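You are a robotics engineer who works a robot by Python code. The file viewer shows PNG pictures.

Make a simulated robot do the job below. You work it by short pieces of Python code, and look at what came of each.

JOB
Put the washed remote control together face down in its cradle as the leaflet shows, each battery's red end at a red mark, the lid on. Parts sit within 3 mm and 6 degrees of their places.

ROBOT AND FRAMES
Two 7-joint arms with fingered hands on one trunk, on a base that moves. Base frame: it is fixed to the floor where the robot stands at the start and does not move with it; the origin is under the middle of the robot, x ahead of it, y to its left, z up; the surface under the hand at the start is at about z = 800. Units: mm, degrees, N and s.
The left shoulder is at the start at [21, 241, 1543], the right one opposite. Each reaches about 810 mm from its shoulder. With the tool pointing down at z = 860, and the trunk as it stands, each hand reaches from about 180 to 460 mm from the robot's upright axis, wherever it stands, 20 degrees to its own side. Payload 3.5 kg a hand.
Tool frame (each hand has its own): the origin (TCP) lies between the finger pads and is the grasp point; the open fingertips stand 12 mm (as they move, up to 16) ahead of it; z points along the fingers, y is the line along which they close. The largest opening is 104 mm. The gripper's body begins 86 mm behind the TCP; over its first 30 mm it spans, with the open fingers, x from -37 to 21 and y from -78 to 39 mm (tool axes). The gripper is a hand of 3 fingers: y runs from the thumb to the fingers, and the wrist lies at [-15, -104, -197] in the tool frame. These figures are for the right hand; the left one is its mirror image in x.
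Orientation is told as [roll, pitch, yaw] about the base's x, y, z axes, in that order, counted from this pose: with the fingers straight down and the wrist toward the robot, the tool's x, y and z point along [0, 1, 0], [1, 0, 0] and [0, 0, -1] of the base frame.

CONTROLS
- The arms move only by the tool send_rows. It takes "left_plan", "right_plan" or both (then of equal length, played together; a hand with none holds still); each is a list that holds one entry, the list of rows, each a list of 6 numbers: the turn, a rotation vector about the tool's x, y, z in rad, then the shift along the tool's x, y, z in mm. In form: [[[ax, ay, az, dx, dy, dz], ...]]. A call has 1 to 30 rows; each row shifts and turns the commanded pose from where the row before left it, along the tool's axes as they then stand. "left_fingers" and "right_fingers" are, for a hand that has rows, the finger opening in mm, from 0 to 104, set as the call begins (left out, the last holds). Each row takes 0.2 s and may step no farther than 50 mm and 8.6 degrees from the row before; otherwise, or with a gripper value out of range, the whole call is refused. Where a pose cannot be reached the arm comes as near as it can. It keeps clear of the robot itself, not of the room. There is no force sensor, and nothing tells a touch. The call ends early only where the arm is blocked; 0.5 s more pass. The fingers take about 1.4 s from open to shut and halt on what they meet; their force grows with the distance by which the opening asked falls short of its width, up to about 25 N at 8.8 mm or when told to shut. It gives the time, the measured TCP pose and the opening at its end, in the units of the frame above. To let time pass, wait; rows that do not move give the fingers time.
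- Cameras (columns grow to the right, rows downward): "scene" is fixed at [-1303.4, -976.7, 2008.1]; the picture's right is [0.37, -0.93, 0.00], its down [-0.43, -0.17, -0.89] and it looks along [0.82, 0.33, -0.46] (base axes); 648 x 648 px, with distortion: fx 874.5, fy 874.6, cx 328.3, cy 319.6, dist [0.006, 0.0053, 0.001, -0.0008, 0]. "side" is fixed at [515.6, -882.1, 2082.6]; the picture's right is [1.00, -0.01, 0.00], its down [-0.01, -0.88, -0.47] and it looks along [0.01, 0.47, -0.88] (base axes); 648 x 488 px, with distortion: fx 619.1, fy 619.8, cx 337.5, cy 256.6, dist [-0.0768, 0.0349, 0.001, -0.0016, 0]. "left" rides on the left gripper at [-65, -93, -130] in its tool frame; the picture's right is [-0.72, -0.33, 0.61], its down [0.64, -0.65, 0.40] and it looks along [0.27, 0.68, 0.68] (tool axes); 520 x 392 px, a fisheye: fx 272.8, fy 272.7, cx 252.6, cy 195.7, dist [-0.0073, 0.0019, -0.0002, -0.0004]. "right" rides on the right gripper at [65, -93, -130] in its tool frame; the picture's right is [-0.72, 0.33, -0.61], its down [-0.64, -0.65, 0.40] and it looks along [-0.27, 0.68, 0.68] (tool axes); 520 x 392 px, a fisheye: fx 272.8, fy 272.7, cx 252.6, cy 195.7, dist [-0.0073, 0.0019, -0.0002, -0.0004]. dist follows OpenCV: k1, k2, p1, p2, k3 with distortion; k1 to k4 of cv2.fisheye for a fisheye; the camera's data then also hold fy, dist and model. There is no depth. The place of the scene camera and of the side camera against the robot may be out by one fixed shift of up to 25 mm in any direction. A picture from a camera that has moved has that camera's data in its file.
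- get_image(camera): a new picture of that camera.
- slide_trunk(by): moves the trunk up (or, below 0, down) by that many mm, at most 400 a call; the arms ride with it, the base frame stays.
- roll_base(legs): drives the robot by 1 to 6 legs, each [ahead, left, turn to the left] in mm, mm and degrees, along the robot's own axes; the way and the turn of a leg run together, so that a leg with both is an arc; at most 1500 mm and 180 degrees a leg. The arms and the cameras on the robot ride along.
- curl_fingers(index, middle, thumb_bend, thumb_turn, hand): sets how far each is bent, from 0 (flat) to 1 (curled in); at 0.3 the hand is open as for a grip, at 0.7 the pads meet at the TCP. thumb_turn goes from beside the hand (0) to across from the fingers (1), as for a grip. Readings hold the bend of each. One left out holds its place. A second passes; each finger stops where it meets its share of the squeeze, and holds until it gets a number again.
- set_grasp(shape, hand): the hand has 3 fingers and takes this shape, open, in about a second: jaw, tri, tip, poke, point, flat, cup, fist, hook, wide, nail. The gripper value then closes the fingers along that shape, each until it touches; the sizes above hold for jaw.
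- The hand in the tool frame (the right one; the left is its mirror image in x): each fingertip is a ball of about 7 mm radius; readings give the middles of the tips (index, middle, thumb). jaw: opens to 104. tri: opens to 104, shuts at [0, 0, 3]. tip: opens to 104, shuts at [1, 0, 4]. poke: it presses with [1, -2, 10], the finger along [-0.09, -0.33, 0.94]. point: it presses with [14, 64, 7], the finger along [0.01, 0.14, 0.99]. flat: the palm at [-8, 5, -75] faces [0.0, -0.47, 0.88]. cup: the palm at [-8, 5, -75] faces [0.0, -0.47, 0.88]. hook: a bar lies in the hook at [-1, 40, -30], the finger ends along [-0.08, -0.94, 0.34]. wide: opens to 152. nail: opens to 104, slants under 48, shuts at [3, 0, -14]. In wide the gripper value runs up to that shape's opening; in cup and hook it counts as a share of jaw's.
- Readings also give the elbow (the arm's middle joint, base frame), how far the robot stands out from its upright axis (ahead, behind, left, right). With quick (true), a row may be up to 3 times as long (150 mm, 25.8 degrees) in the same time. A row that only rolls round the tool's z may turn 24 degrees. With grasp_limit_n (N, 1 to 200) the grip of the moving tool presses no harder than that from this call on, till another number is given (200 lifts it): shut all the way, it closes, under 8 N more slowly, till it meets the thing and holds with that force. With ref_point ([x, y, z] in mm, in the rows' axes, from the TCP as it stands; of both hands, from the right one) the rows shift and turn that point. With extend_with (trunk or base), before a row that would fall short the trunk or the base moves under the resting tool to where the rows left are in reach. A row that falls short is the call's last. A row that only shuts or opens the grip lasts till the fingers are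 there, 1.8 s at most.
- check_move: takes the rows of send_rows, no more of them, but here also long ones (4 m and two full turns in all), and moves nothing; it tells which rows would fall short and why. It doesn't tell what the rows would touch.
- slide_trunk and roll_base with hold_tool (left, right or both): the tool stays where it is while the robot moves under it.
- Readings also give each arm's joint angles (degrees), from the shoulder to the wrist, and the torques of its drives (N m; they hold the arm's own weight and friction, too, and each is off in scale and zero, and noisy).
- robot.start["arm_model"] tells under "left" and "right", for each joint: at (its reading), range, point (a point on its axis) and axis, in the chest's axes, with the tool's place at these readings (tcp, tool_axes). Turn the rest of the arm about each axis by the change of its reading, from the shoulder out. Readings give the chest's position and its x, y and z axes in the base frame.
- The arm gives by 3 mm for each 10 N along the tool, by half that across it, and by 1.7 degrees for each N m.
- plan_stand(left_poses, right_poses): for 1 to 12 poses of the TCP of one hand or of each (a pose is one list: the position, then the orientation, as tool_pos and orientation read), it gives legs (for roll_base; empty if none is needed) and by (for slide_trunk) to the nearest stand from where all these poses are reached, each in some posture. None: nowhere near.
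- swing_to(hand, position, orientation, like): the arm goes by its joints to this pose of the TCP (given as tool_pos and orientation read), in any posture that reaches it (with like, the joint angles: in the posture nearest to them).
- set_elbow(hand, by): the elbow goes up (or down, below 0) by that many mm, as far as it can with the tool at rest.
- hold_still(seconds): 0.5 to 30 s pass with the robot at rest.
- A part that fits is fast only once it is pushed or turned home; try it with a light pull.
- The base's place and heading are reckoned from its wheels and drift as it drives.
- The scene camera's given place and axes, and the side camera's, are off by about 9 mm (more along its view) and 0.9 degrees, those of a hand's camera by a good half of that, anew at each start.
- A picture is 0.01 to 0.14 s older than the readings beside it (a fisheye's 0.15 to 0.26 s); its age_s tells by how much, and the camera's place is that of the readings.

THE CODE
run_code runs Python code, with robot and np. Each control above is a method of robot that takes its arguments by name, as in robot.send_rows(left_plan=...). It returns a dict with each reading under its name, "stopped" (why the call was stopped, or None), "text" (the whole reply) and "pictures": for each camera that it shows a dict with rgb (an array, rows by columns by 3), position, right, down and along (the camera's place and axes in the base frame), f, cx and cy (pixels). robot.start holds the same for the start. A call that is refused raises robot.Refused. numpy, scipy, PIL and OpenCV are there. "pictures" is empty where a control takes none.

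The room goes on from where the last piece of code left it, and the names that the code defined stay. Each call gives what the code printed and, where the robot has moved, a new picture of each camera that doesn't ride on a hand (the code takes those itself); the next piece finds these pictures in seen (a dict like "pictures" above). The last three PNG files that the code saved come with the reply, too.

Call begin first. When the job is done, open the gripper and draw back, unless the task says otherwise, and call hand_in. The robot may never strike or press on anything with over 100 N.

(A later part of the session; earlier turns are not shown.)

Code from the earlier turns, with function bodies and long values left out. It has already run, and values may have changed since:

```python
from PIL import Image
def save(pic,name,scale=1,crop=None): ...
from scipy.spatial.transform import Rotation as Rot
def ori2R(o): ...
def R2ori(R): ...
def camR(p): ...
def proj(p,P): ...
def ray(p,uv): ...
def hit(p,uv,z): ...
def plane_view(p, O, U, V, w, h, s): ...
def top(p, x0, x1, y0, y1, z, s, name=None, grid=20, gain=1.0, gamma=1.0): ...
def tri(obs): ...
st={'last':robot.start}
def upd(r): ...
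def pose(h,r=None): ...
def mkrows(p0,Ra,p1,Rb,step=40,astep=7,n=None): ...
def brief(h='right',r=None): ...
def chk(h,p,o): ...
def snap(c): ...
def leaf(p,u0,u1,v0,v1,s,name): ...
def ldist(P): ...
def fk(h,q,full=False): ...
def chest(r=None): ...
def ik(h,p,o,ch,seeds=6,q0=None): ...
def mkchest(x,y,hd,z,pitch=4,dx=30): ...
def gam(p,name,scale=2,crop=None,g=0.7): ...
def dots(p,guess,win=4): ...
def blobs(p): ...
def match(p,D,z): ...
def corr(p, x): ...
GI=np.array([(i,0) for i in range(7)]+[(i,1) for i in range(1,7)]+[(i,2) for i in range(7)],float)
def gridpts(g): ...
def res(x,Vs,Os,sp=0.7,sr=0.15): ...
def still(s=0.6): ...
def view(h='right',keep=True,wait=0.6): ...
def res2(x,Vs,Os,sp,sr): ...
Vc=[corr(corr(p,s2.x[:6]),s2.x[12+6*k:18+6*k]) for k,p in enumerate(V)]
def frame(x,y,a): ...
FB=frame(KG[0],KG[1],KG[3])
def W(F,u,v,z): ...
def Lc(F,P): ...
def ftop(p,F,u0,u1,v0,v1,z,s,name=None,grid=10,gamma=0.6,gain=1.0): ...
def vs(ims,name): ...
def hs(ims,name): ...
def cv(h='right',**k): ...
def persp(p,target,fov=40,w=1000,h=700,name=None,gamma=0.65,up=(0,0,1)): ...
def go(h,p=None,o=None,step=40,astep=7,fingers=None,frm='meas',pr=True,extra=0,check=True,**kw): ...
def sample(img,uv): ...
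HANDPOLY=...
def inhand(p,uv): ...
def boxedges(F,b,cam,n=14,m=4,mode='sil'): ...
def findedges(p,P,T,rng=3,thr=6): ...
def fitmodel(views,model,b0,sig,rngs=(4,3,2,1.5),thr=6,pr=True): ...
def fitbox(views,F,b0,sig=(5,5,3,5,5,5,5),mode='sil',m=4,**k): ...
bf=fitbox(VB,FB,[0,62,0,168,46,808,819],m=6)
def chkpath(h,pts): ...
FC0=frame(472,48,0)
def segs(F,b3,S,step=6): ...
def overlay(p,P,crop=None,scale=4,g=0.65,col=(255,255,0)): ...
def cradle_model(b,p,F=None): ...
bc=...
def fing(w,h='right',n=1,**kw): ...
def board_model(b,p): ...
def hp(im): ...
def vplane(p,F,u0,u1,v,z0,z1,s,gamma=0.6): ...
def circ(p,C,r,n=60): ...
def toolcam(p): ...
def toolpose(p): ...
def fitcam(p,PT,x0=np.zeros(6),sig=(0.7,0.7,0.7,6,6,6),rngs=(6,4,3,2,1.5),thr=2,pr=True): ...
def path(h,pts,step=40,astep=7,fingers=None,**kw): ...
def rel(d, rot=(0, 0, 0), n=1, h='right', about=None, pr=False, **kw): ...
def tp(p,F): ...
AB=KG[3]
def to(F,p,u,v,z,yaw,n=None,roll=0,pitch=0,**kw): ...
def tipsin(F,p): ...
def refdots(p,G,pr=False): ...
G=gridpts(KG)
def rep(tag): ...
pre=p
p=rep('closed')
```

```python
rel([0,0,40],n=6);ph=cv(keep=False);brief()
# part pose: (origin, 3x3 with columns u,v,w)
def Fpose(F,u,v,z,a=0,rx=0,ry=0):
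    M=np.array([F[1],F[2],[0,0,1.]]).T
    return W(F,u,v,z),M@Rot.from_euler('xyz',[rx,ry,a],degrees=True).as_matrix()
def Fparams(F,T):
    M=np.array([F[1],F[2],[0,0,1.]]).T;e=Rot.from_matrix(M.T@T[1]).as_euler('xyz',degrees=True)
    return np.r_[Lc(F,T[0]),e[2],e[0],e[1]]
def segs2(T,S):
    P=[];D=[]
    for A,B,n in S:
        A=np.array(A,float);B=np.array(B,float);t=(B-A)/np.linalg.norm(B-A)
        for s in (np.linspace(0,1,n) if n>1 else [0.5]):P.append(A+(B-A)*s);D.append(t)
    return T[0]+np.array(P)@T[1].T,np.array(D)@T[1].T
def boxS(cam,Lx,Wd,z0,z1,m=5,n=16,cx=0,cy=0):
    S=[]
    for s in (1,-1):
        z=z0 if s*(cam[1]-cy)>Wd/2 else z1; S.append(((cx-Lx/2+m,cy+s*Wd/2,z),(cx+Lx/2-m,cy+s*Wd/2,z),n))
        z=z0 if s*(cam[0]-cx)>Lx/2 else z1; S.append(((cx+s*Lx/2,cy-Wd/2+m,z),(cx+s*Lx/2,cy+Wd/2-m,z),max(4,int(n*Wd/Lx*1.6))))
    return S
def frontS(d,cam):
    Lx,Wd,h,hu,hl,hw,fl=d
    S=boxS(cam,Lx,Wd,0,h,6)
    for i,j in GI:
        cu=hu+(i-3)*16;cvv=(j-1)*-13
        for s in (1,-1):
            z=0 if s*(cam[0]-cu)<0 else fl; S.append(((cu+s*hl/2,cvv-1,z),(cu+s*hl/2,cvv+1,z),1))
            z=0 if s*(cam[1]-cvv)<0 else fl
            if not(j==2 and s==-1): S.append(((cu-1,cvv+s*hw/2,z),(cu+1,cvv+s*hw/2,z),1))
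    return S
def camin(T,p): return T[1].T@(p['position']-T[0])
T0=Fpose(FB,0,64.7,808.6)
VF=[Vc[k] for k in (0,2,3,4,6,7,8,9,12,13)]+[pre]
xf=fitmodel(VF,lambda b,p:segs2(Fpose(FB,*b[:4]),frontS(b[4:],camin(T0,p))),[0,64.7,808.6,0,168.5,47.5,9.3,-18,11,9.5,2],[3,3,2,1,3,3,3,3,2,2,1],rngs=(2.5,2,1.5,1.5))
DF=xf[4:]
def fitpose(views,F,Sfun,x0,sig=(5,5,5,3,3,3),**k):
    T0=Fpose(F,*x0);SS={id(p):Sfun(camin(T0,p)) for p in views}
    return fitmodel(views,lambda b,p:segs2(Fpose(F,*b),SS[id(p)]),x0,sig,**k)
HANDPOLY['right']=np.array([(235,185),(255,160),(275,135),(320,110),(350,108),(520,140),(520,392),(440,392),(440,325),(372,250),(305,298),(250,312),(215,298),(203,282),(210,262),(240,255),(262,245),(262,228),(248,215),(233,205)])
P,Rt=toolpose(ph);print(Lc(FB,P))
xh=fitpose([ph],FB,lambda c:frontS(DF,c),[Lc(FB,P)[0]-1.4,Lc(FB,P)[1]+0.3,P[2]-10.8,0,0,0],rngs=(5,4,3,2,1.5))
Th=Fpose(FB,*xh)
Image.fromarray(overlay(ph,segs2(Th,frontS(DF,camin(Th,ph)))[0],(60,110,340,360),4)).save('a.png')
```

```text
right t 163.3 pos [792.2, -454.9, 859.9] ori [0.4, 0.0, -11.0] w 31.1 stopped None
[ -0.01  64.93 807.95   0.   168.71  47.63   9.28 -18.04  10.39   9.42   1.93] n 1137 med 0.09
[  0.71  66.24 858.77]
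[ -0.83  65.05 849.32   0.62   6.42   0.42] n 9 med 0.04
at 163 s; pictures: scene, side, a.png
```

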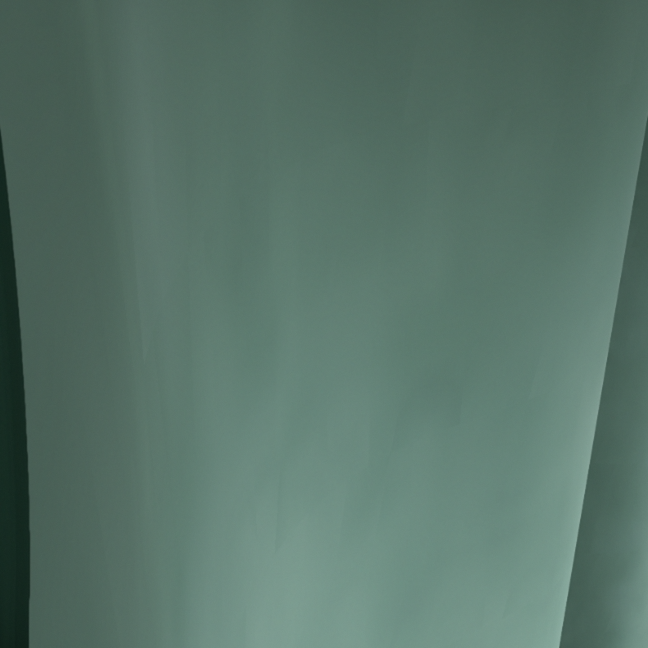

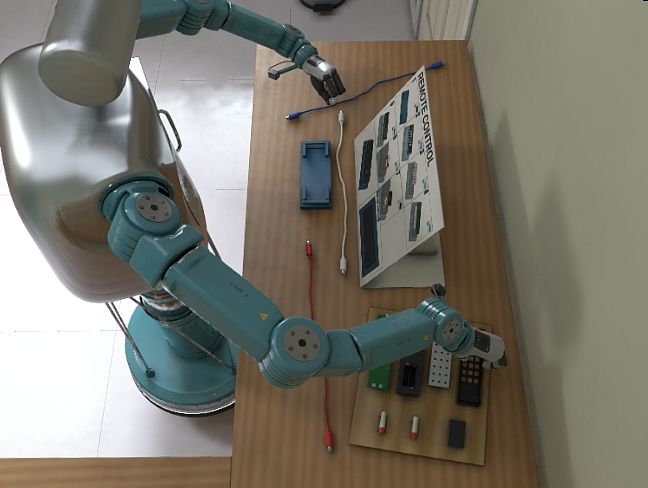

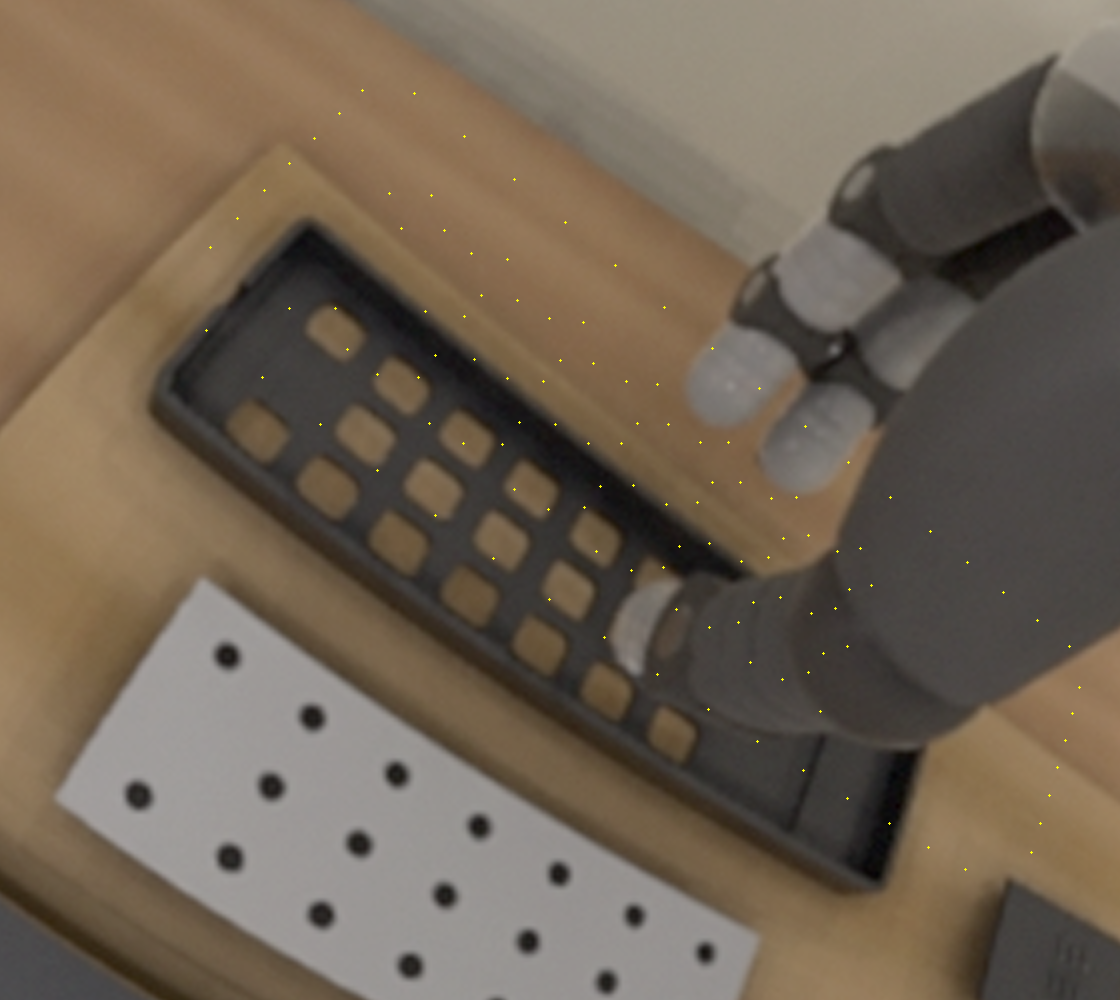

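```python
ph=refdots(ph,G,True)
xs=fitpose([ph],FB,lambda c:frontS(DF,c),[0,66.5,807.95,0,0,0],sig=(5,5,0.1,3,0.05,0.05),rngs=(5,4,3,2,1.5))
xs2=fitpose([p],FB,lambda c:frontS(DF,c),[0,66.5,807.95,0,0,0],rngs=(4,3,2,1.5))
xs3=fitpose([pre],FB,lambda c:frontS(DF,c),[0,65,807.95,0,0,0],rngs=(4,3,2,1.5))
hs([overlay(pre,np.zeros((1,3)),(190,175,300,310),6,g=0.6),overlay(p,np.zeros((1,3)),(190,175,300,310),6,g=0.6)],'a.png')
fing(56,grasp_limit_n=200);p=rep('open');print(st['last']['right_width'],tipsin(FB,p))
```

```text
dots 20 [0.01 0.02 0.06 0.55 0.38 0.26]
[  0.53  64.31 808.31   0.04   0.    -0.01] n 92 med 0.12
[ -0.34  65.94 809.22  -0.22  -0.84   0.27] n 83 med 0.15
[ -0.36  64.32 808.88   0.06  -0.3    0.16] n 85 med 0.15
open [  1.29  66.34 858.61] [  0.33   0.   -10.84] | read [ -0.39  66.1  859.9 ] [63.4, 60.9, -76.7, 65.7, 50.7, -43.1, 55.0]
53.8 [[ -7.42  99.89 854.86]
 [ 10.18 100.98 854.76]
 [  0.96  30.04 856.11]]
at 165 s; pictures: scene, side, a.png
```

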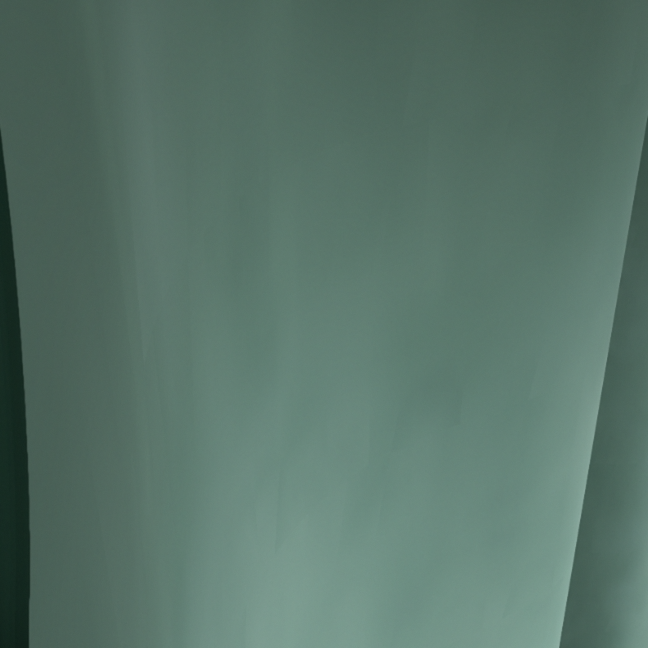

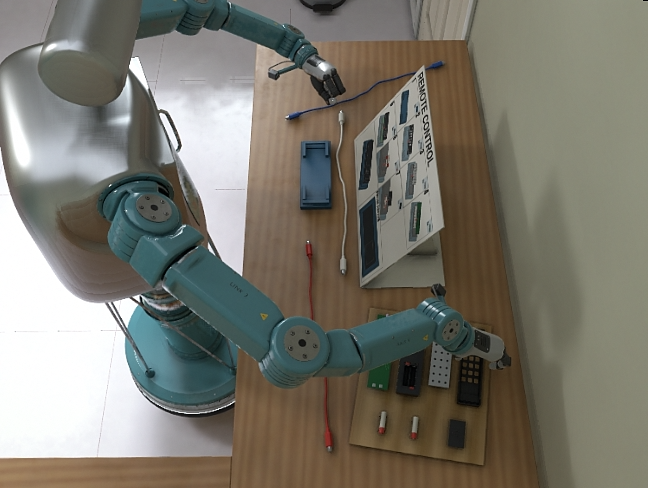

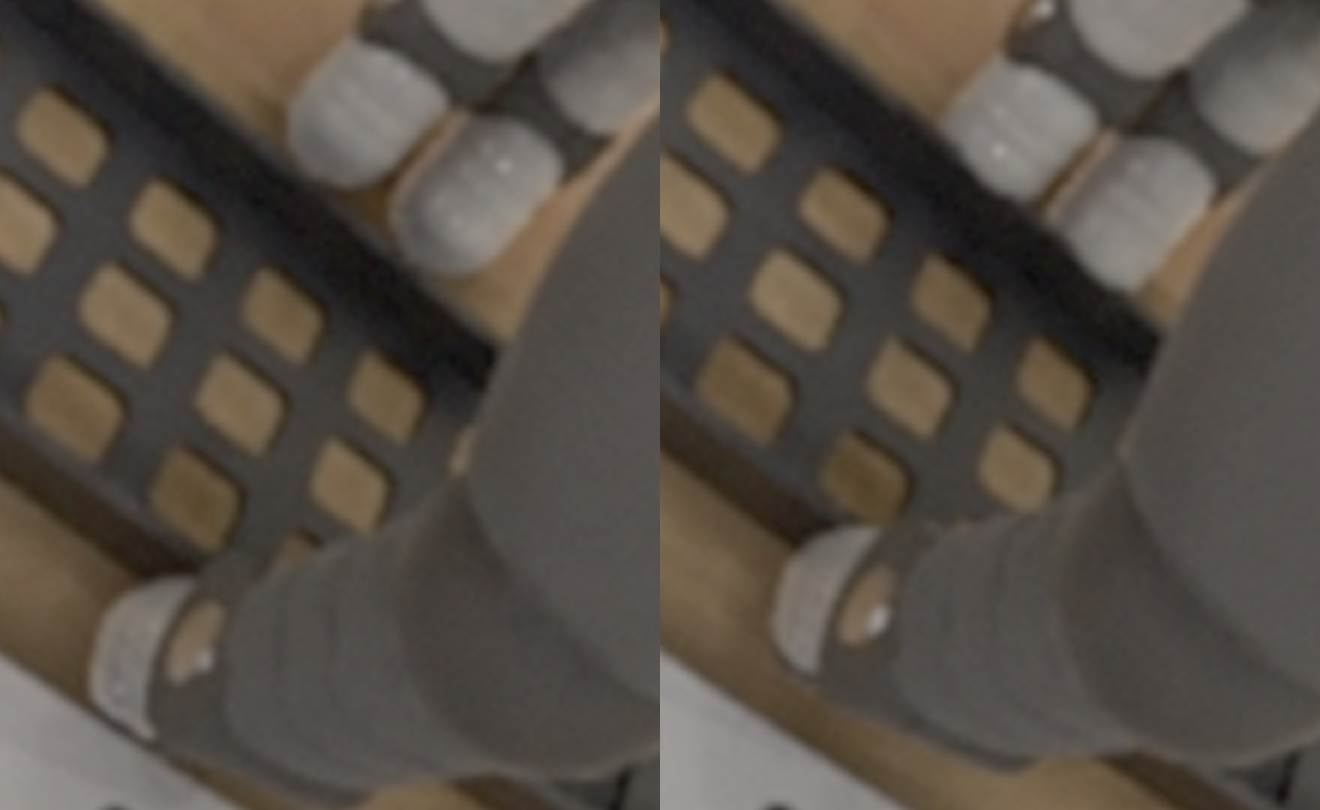

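```python
rel(FB[2]*0+[0,0,-27],n=4);p=rep('832');print(tipsin(FB,p))
dv=30.8-tipsin(FB,p)[2,1];print(dv)
rel(FB[2]*np.clip(dv*0.7,-1,1)+[0,0,-7],n=3);p=rep('825');print(tipsin(FB,p))
dv=30.8-tipsin(FB,p)[2,1];print(dv);z=toolpose(p)[0][2]
rel(FB[2]*np.clip(dv*0.7,-1,1)+[0,0,817.6-z],n=4);p=rep('817.6');print(tipsin(FB,p),st['last']['right_joint torques'])
fing(36,grasp_limit_n=6);p=rep('closed');print(st['last']['right_width'],tipsin(FB,p),st['last']['right_joint torques'])
xs=fitpose([p],FB,lambda c:frontS(DF,c),[0,65.5,808.9,0,0,0],rngs=(4,3,2,1.5))
ims=[overlay(p,np.zeros((1,3)),(190,175,300,310),3,g=0.6)]
for i in range(3):
    rel([0,0,1.3]);p=rep('lift');print(st['last']['right_width'],tipsin(FB,p),st['last']['right_joint torques'])
    xs=fitpose([p],FB,lambda c:frontS(DF,c),xs,rngs=(4,3,2,1.5))
    ims.append(overlay(p,np.zeros((1,3)),(190,175,300,310),3,g=0.6))
    if st['last']['right_width']<42: break
hs(ims,'a.png')
```

```text
832 [  0.77  65.91 831.47] [  0.42   0.09 -10.82] | read [  1.08  66.38 832.5 ] [60.9, 58.1, -76.8, 61.2, 49.8, -39.7, 55.4]
[[ -7.97  99.45 827.68]
 [  9.64 100.55 827.55]
 [  0.44  29.6  829.03]]
1.1973395775537092
825 [  1.4   67.23 824.65] [  0.41  -0.08 -10.81] | read [  0.12  66.61 825.9 ] [60.4, 57.1, -76.8, 59.3, 50.0, -38.6, 54.8]
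[[ -7.34 100.79 820.96]
 [ 10.26 101.89 820.84]
 [  1.07  30.94 822.11]]
-0.13862456586175398
817.6 [  1.35  67.97 819.3 ] [  0.38  -0.24 -10.85] | read [ -0.65  69.11 819.7 ] [59.9, 56.3, -76.7, 58.0, 49.6, -37.7, 54.9]
[[ -7.37 101.54 815.7 ]
 [ 10.84 102.23 815.18]
 [  1.    31.68 816.65]] [7.51, 7.66, 2.46, -0.04, -0.12, 0.16, -0.01]
closed [  1.27  67.6  819.64] [  0.42  -0.04 -10.84] | read [ -0.53  69.03 820.  ] [60.0, 56.3, -76.7, 57.9, 50.0, -37.7, 54.5]
42.9 [[ -8.08  95.36 816.93]
 [ 10.5   93.55 815.2 ]
 [  1.66  35.5  816.92]] [7.02, 7.28, 2.36, -0.12, -0.23, 0.22, 0.05]
[  0.43  65.04 808.84  -1.02  -0.37   0.14] n 85 med 0.15
lift [  1.03  67.74 819.62] [  0.45  -0.09 -10.86] | read [ -0.9   68.86 820.  ] [60.0, 56.3, -76.7, 58.1, 49.8, -37.8, 54.7]
42.8 [[ -8.31  95.51 816.94]
 [ 10.27  93.69 815.19]
 [  0.61  37.25 815.87]] [7.48, 7.32, 2.58, 0.12, -0.15, 0.22, -0.02]
[  0.04  64.95 808.91  -1.19  -0.47   0.16] n 83 med 0.13
lift [  1.07  67.64 819.7 ] [  0.4   -0.01 -10.83] | read [ -0.9   68.86 820.2 ] [60.0, 56.4, -76.7, 58.1, 49.9, -37.9, 54.6]
42.6 [[ -8.28  95.4  816.97]
 [ 10.71  95.48 815.44]
 [  2.26  36.63 816.99]] [8.65, 7.4, 3.05, -0.06, -0.25, 0.3, -0.05]
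[  0.5   64.88 809.03  -0.06  -0.79   0.18] n 83 med 0.14
lift [  0.84  67.51 821.52] [  0.42  -0.04 -10.82] | read [  0.86  67.56 822.  ] [60.1, 56.6, -76.6, 58.6, 49.9, -38.2, 54.6]
43.2 [[ -7.93  94.86 817.2 ]
 [  9.08  96.06 817.98]
 [  2.04  36.5  818.79]] [8.89, 8.41, 3.19, -0.08, -0.31, 0.34, 0.04]
[ -0.21  64.61 810.97  -0.1   -0.73   1.15] n 42 med 0.1
at 174 s; pictures: scene, side, a.png
```

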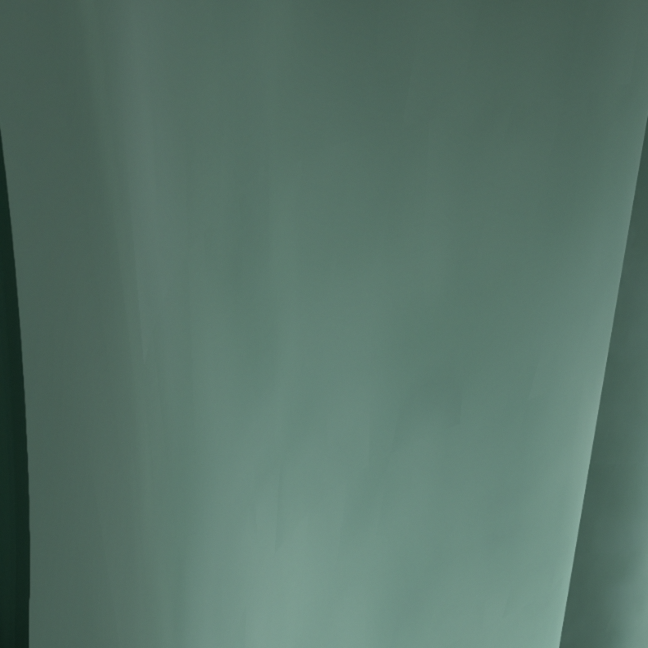

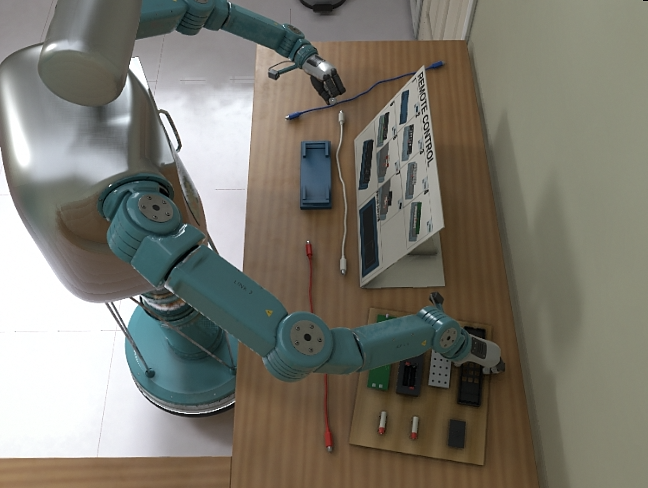

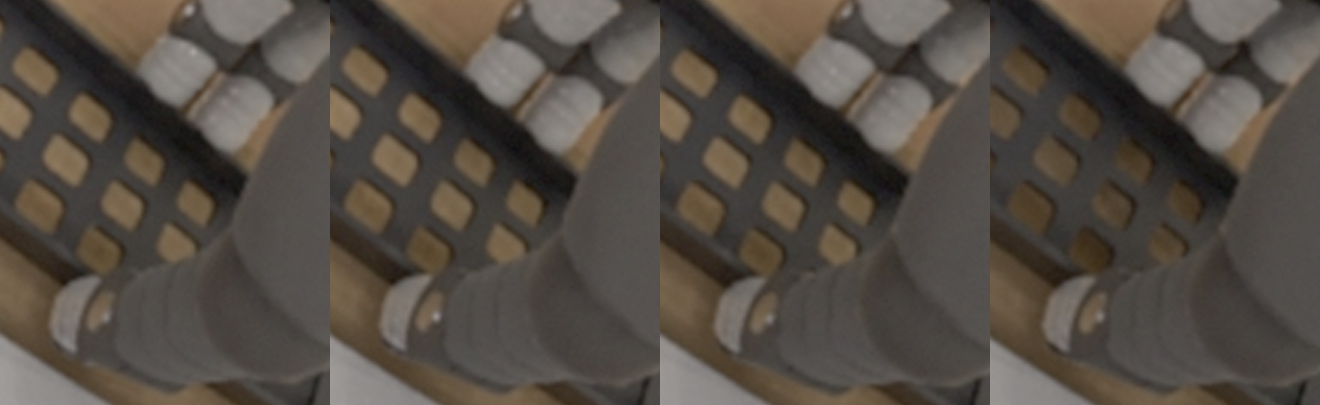

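```python
def inhandrep(xs,p):
    T=Fpose(FB,*xs);P,Rt=toolpose(p);print('   in hand',Rt.T@(T[0]-P),'w',st['last']['right_width'])
inhandrep(xs,p)
still(4);p=rep('wait');xs=fitpose([p],FB,lambda c:frontS(DF,c),xs,rngs=(3,2,1.5),thr=3);inhandrep(xs,p)
for i in range(2):
    rel([0,0,2.5],n=3);p=rep('lift');xs[2]+=2.5;xs=fitpose([p],FB,lambda c:frontS(DF,c),xs,rngs=(3,2,1.5),thr=3);inhandrep(xs,p)
    if st['last']['right_width']<41: break
Th=Fpose(FB,*xs)
Image.fromarray(overlay(p,segs2(Th,frontS(DF,camin(Th,p)))[0],(60,110,340,360),4)).save('a.png')
```

```text
in hand [ 0.96 -2.91 10.55] w 43.2
wait [  0.89  67.5  821.43] [  0.42  -0.03 -10.82] | read [  0.78  67.44 822.  ] [60.1, 56.6, -76.6, 58.5, 49.9, -38.2, 54.6]
[ -0.11  64.63 810.69  -0.83  -0.54   1.23] n 66 med 0.19
   in hand [ 0.9  -2.88 10.75] w 43.2
lift [  0.87  67.43 823.5 ] [  0.38   0.03 -10.85] | read [  0.67  67.52 823.1 ] [60.2, 56.9, -76.5, 59.0, 49.9, -38.5, 54.7]
[ -0.09  64.5  812.83  -0.81  -0.59   1.31] n 51 med 0.2
   in hand [ 0.88 -2.93 10.69] w 43.2
lift [  0.87  67.33 825.78] [  0.41  -0.02 -10.84] | read [ -0.18  67.67 826.7 ] [60.4, 57.1, -76.4, 59.5, 49.8, -38.9, 54.8]
[  0.02  64.17 815.46  -0.61  -0.7    1.66] n 52 med 0.17
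   in hand [ 0.76 -3.17 10.32] w 43.2
at 182 s; pictures: scene, side, a.png
```

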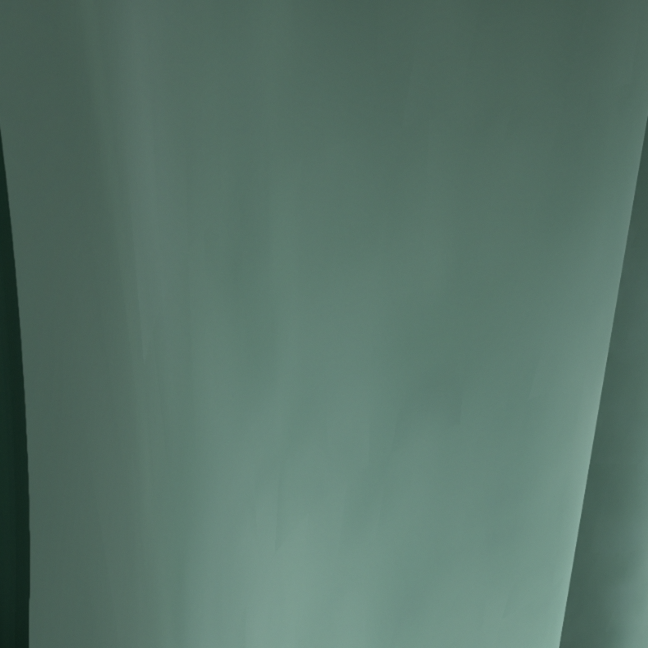

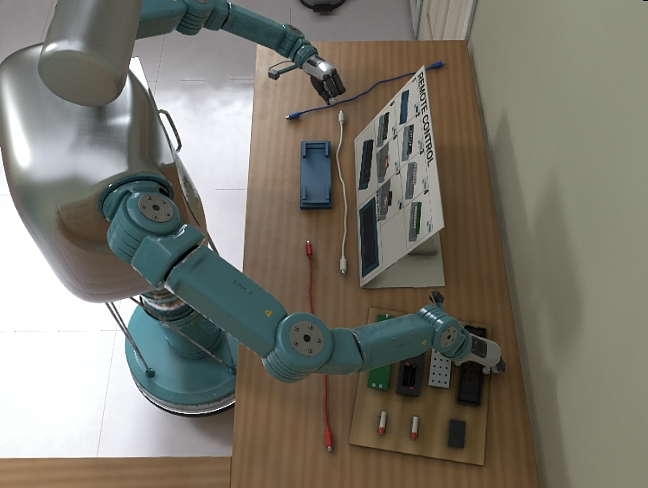

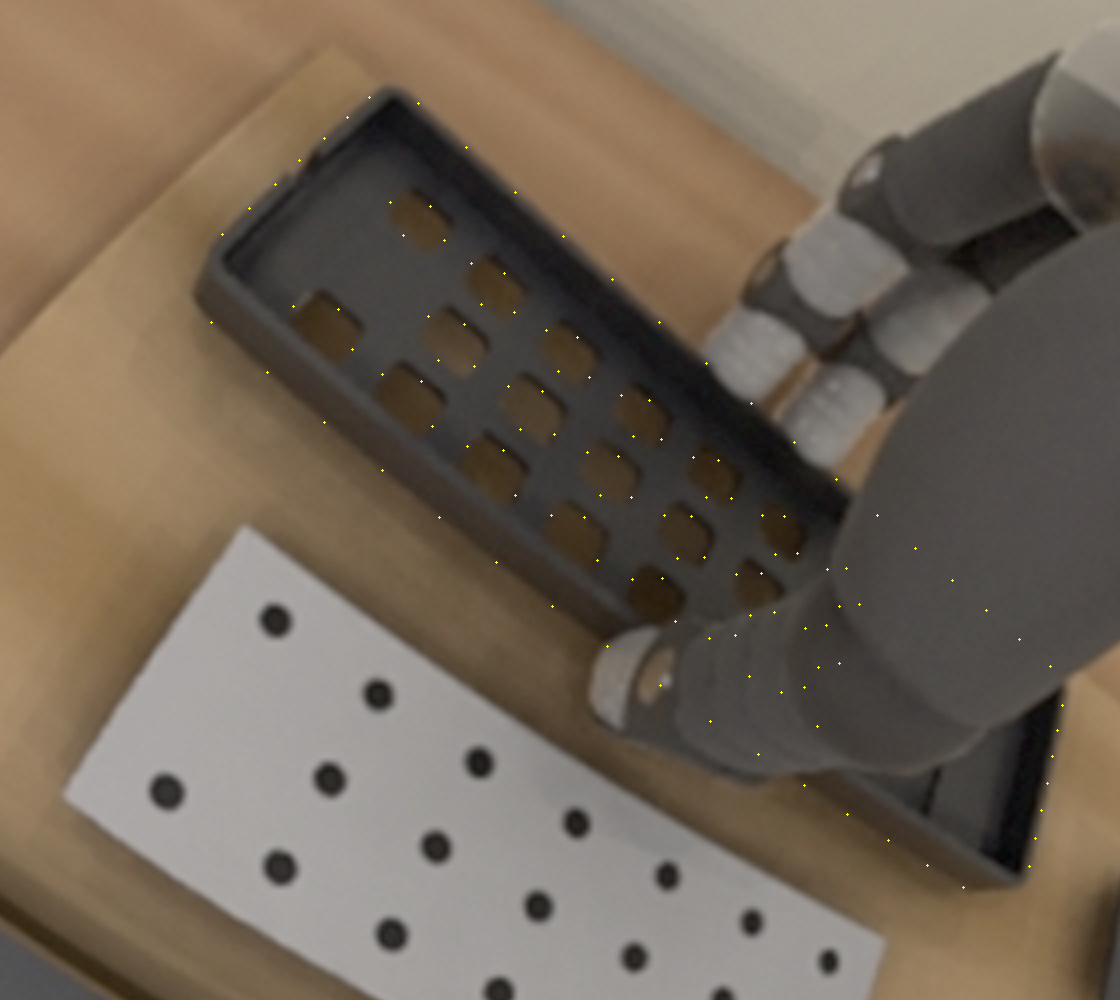

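```python
P0,Ra=pose('right')
rows=[[0,0,0,x,0,0] for x in (4,8,4,-4,-8,-8,-8,-4,4,8,4)]
upd(robot.send_rows(right_plan=[rows]));p=rep('wiggle')
xs=fitpose([p],FB,lambda c:frontS(DF,c),xs,rngs=(4,3,2,1.5),thr=3);inhandrep(xs,p)
if st['last']['right_width']>41:
    rel([0,0,10],n=5);p=rep('lift');xs[2]+=10;xs=fitpose([p],FB,lambda c:frontS(DF,c),xs,rngs=(3,2,1.5),thr=3);inhandrep(xs,p)
if st['last']['right_width']>41:
    rel([0,0,22],n=8);p=rep('lift');xs[2]+=22;xs=fitpose([p],FB,lambda c:frontS(DF,c),xs,rngs=(3,2,1.5),thr=3);inhandrep(xs,p)
Th=Fpose(FB,*xs)
Image.fromarray(overlay(p,segs2(Th,frontS(DF,camin(Th,p)))[0],(60,110,340,360),4)).save('a.png')
chkpath('right',[([520,-425,858],[0,0,0]),([500,-250,858],[0,0,0]),([465,47,858],[0,0,0])])
```

```text
wiggle [  1.37  67.03 826.85] [  0.42   0.03 -10.83] | read [  1.29  67.43 826.8 ] [59.8, 57.3, -75.3, 59.9, 49.6, -39.2, 54.4]
[  0.55  63.81 816.55  -0.6   -0.92   1.71] n 50 med 0.13
   in hand [ 0.73 -3.22 10.3 ] w 43.2
lift [  1.51  66.79 836.29] [  0.39   0.01 -10.83] | read [  1.22  66.71 836.8 ] [60.4, 58.4, -75.0, 61.8, 49.6, -40.6, 54.5]
[  0.66  63.66 825.96  -0.66  -0.51   1.57] n 48 med 0.14
   in hand [ 0.75 -3.13 10.34] w 43.2
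lift [  0.97  67.55 857.75] [  0.38  -0.05 -10.85] | read [  0.53  67.7  856.7 ] [64.0, 60.7, -77.5, 65.1, 51.1, -42.8, 54.9]
[  0.45  64.48 847.32   0.18  -0.47  -0.42] n 83 med 0.18
   in hand [ 0.44 -3.08 10.43] w 42.8
13 every row is in reach
right fingertips at the last pose, as now bent (base frame): [[489.0, 53.0, 855.0], [489.0, 37.0, 855.0], [430.0, 43.0, 856.0]]
at 190 s; pictures: scene, side, a.png
```

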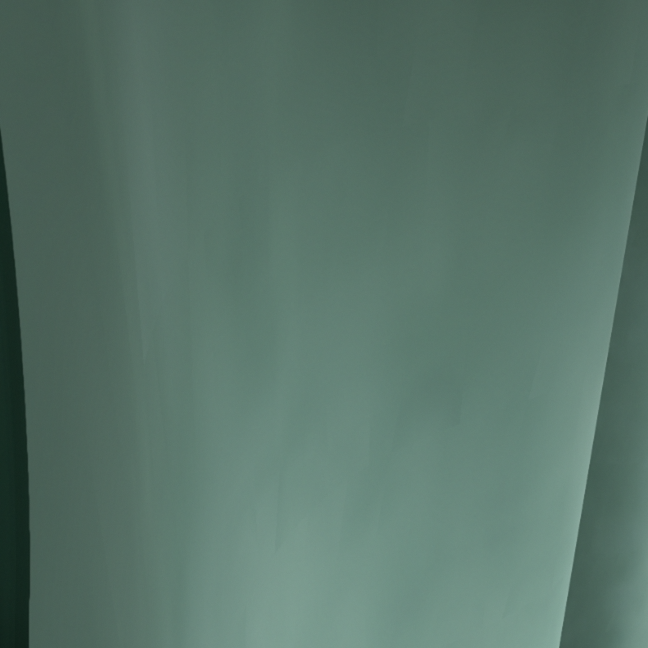

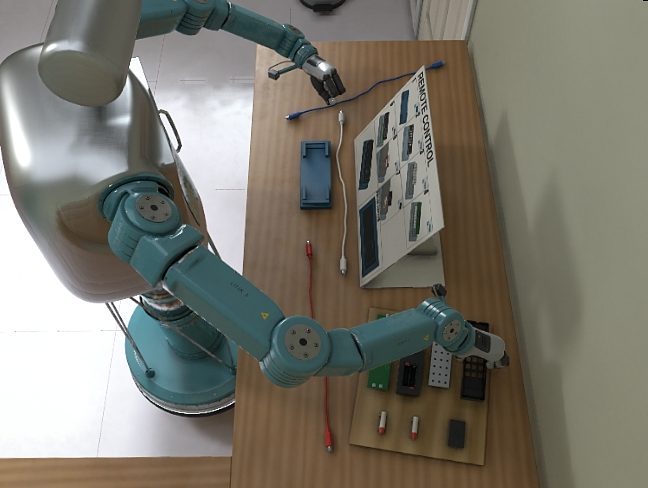

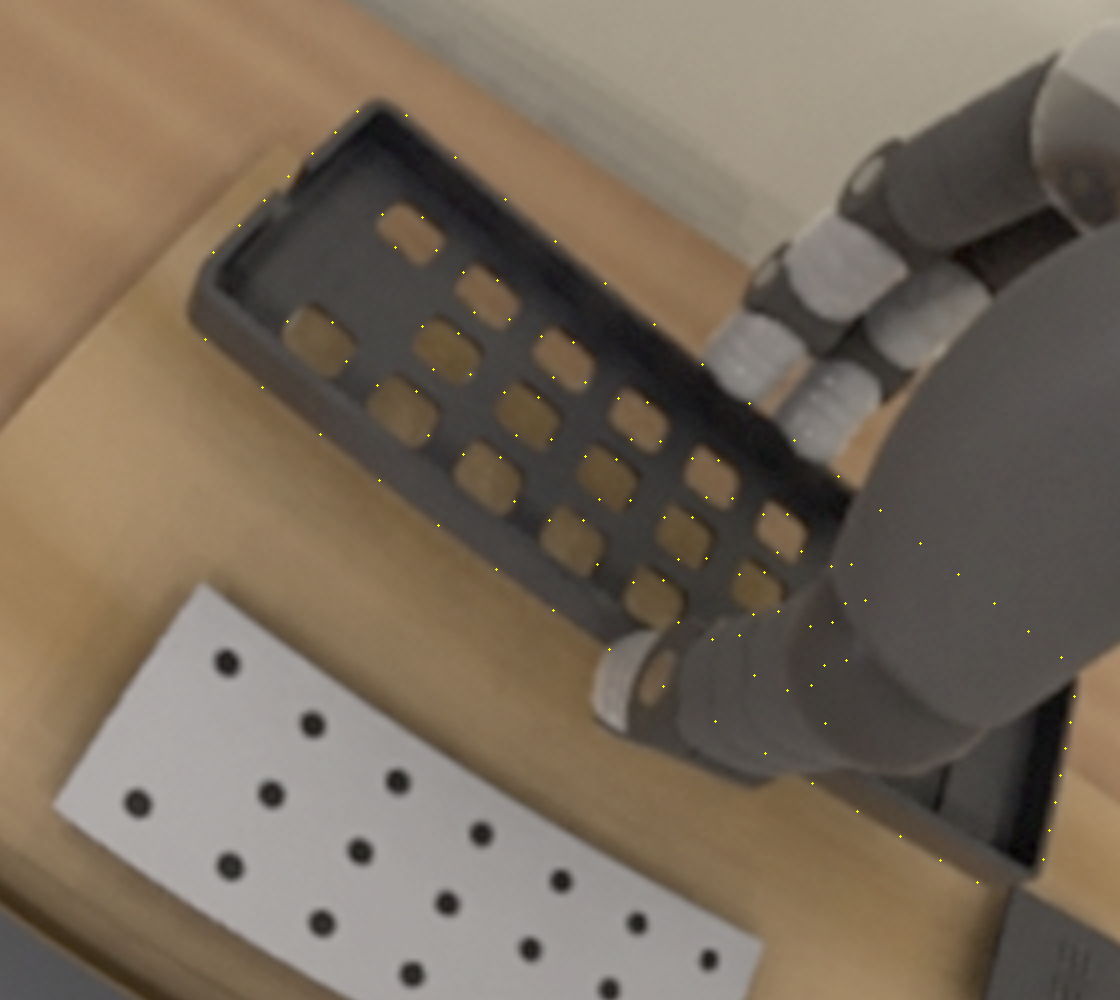

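```python
def carry(pts,wmin,step=14,h='right'):
    for p,o in pts:
        path(h,[(p,o)],step=step,astep=3)
        if st['last'][h+'_width']<wmin: raise RuntimeError('opening fell')
carry([([660,-440,856],[0,0,-5]),([520,-425,852],[0,0,0]),([500,-250,846],[0,0,0]),([480,-130,850],[0,0,0]),([465,47,852],[0,0,0])],41)
FC=frame(*W(FC0,bc[0],bc[1],0)[:2],bc[2]);print(FC)
p=cv(keep=False);P,Rt=tp(p,FC)
xs=fitpose([p],FC,lambda c:frontS(DF,c),[Lc(FC,P)[0]-0.5,Lc(FC,P)[1]-3,P[2]-10.4,0.5,0,0],rngs=(5,4,3,2,1.5),thr=3)
Th=Fpose(FC,*xs)
Image.fromarray(overlay(p,np.vstack([segs2(Th,frontS(DF,camin(Th,p)))[0],cradle_model(bc,p)[0]]),(60,110,340,360),4)).save('a.png')
ql=cv('left',keep=False,wait=0);persp(ql,[462,60,830],45,1100,700,'b.png')
```

```text
right t 192.0 pos [659.6, -440.7, 857.4] ori [-0.3, 0.3, -4.5] w 42.0 stopped None
right t 194.6 pos [520.6, -424.9, 851.0] ori [0.2, 0.1, -0.3] w 42.0 stopped None
right t 197.6 pos [498.8, -249.3, 846.2] ori [-0.1, -0.2, -0.2] w 42.0 stopped None
right t 199.8 pos [480.5, -131.1, 849.6] ori [0.0, -0.2, 0.1] w 42.0 stopped None
right t 202.8 pos [463.0, 49.5, 853.0] ori [0.0, -0.3, 0.1] w 42.6 stopped None
(array([461.96,  47.14,   0.  ]), array([ 0., -1.,  0.]), array([1., 0., 0.]))
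tool [ -1.35   2.92 853.78] ori [-0.01 -0.3   0.34] | read [ -2.36   1.24 853.3 ] [ 0.1 -0.3  0.2]
[ -1.54  -0.13 843.26   1.21   0.1    0.05] n 71 med 0.21
at 203 s; pictures: scene, side, a.png, b.png
```

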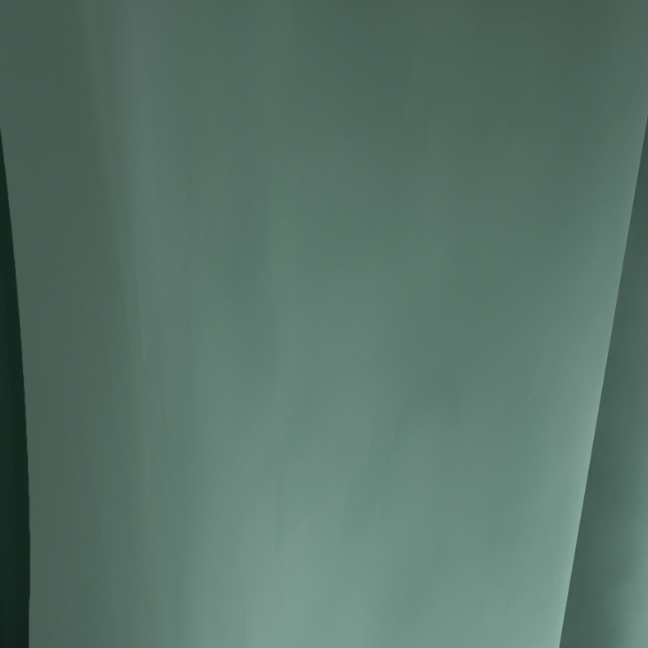

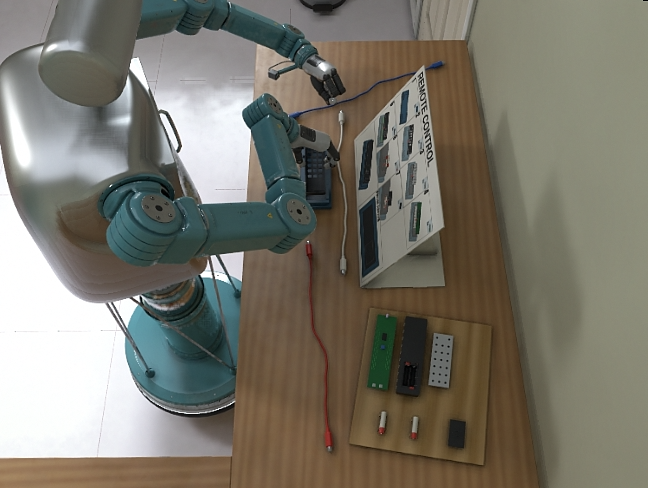

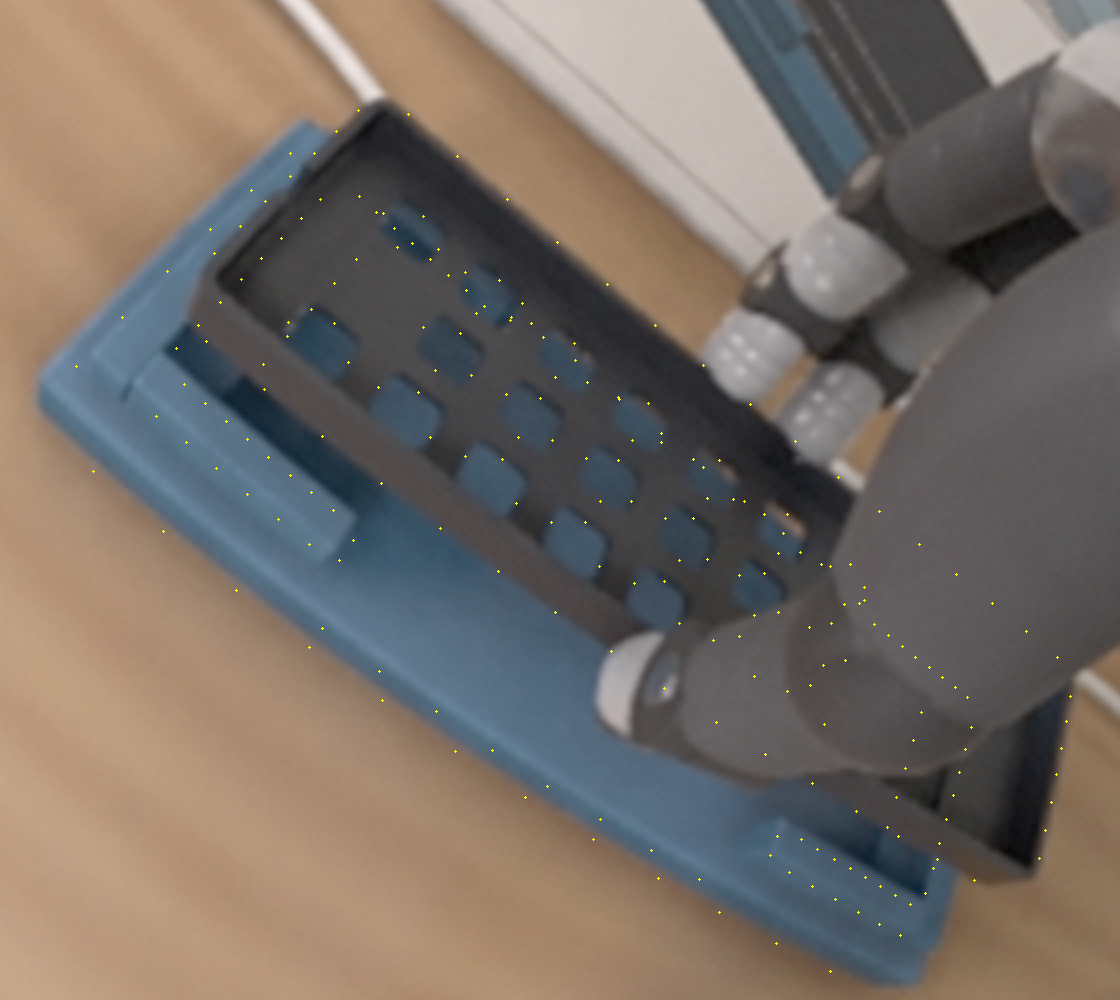

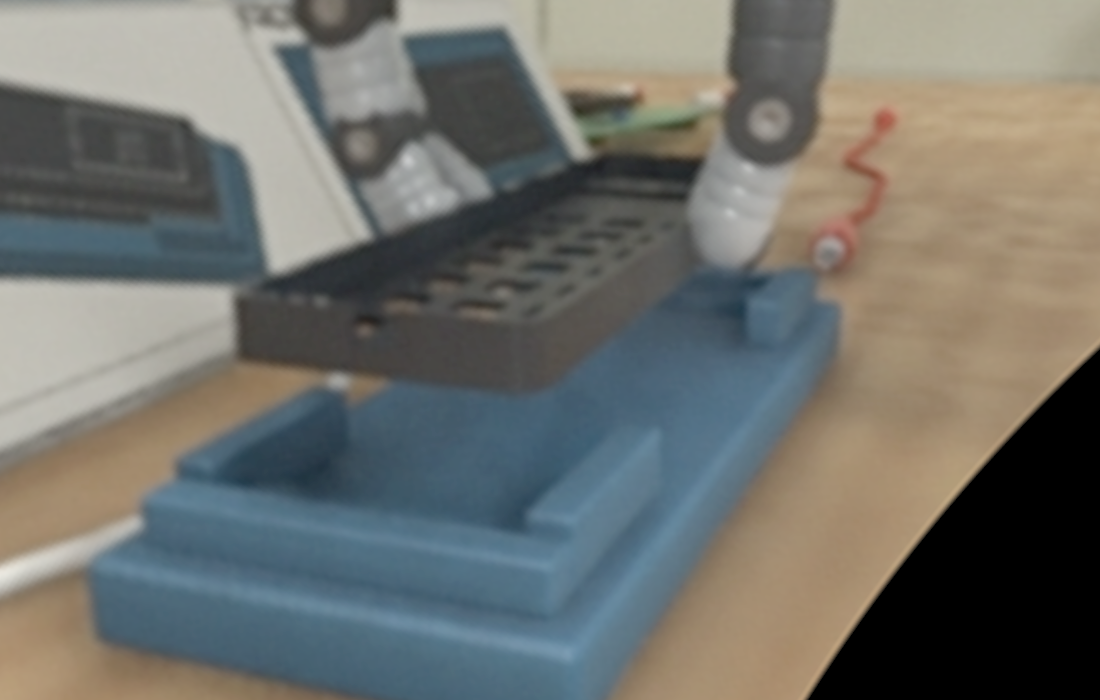

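```python
TC=Fpose(FC,0,0,0)
_,_,_,Lb,Wb,cz0,cz1,czt,Lp,Wp,ue,zl,ul,th,ze=bc
def cradleR(d):
    Lb,Wb,cz0,cz1,czt,Wp,ue,th=d
    S=[((-90,-Wb/2,cz0),(90,-Wb/2,cz0),20),((-90,-Wb/2,cz1),(90,-Wb/2,cz1),12),((-Lb/2,-33,cz1),(-Lb/2,15,cz1),12)]
    for s in (1,-1):
        S+=[((s*48,-Wp/2,czt),(s*80,-Wp/2,czt),8),((s*48,-Wp/2-th,czt),(s*80,-Wp/2-th,czt),6),((s*ue,-Wp/2-2,czt),(s*ue,-Wp/2-5,czt),3)]
    return segs2(TC,S)
DC=np.array([Lb,Wb,cz0,cz1,czt,Wp,ue,th])
def cradleL():
    S=[((-Lb/2,-33,cz0),(-Lb/2,33,cz0),14),((-90,-Wb/2,cz0),(90,-Wb/2,cz0),20),((-Lb/2,-33,cz1),(-Lb/2,33,cz1),8),((-Lb/2,Wb/2,cz0+2),(-Lb/2,Wb/2,cz1-2),5),((Lb/2,-Wb/2,cz0+2),(Lb/2,-Wb/2,cz1-2),5),
       ((-82,Wp/2+th,czt),(-50,Wp/2+th,czt),6),((-82,-Wp/2,czt),(-50,-Wp/2,czt),6),((-ue,-Wp/2-1,czt),(-ue,-Wp/2-6,czt),3),((-ue,Wp/2+1,czt),(-ue,Wp/2+6,czt),3)]
    return segs2(TC,S)
MASKL=np.array([(0,150),(170,115),(280,190),(280,230),(230,265),(100,330),(0,392)])
ql['mask']=MASKL
qf,xl=fitcam(ql,cradleL(),rngs=(8,6,4,3,2,1.5))
pf,xr=fitcam(p,cradleR(DC),sig=(.15,.15,.15,1,1,1),rngs=(4,3,2,1.5))
xs=fitpose([pf],FC,lambda c:frontS(DF,c),xs,rngs=(4,3,2,1.5),thr=3)
Th=Fpose(FC,*xs)
Image.fromarray(overlay(pf,np.vstack([segs2(Th,frontS(DF,camin(Th,p)))[0],cradleR(DC)[0]]),(60,110,340,360),4)).save('a.png')
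Image.fromarray(overlay(qf,np.vstack([segs2(Th,boxS(camin(Th,qf),DF[0],DF[1],0,DF[2],6))[0],cradleL()[0]]),(340,80,510,280),5)).save('b.png')
```

```text
cam [-0.62  0.19  1.53  1.87 -3.12 -0.09] n 65 med 0.12
cam [-1.21 -0.81 -0.45  0.29 -0.6   6.32] n 72 med 0.13
[  0.61   0.94 837.18   1.09  -1.4   -0.09] n 71 med 0.21
at 203 s; pictures: a.png, b.png
```

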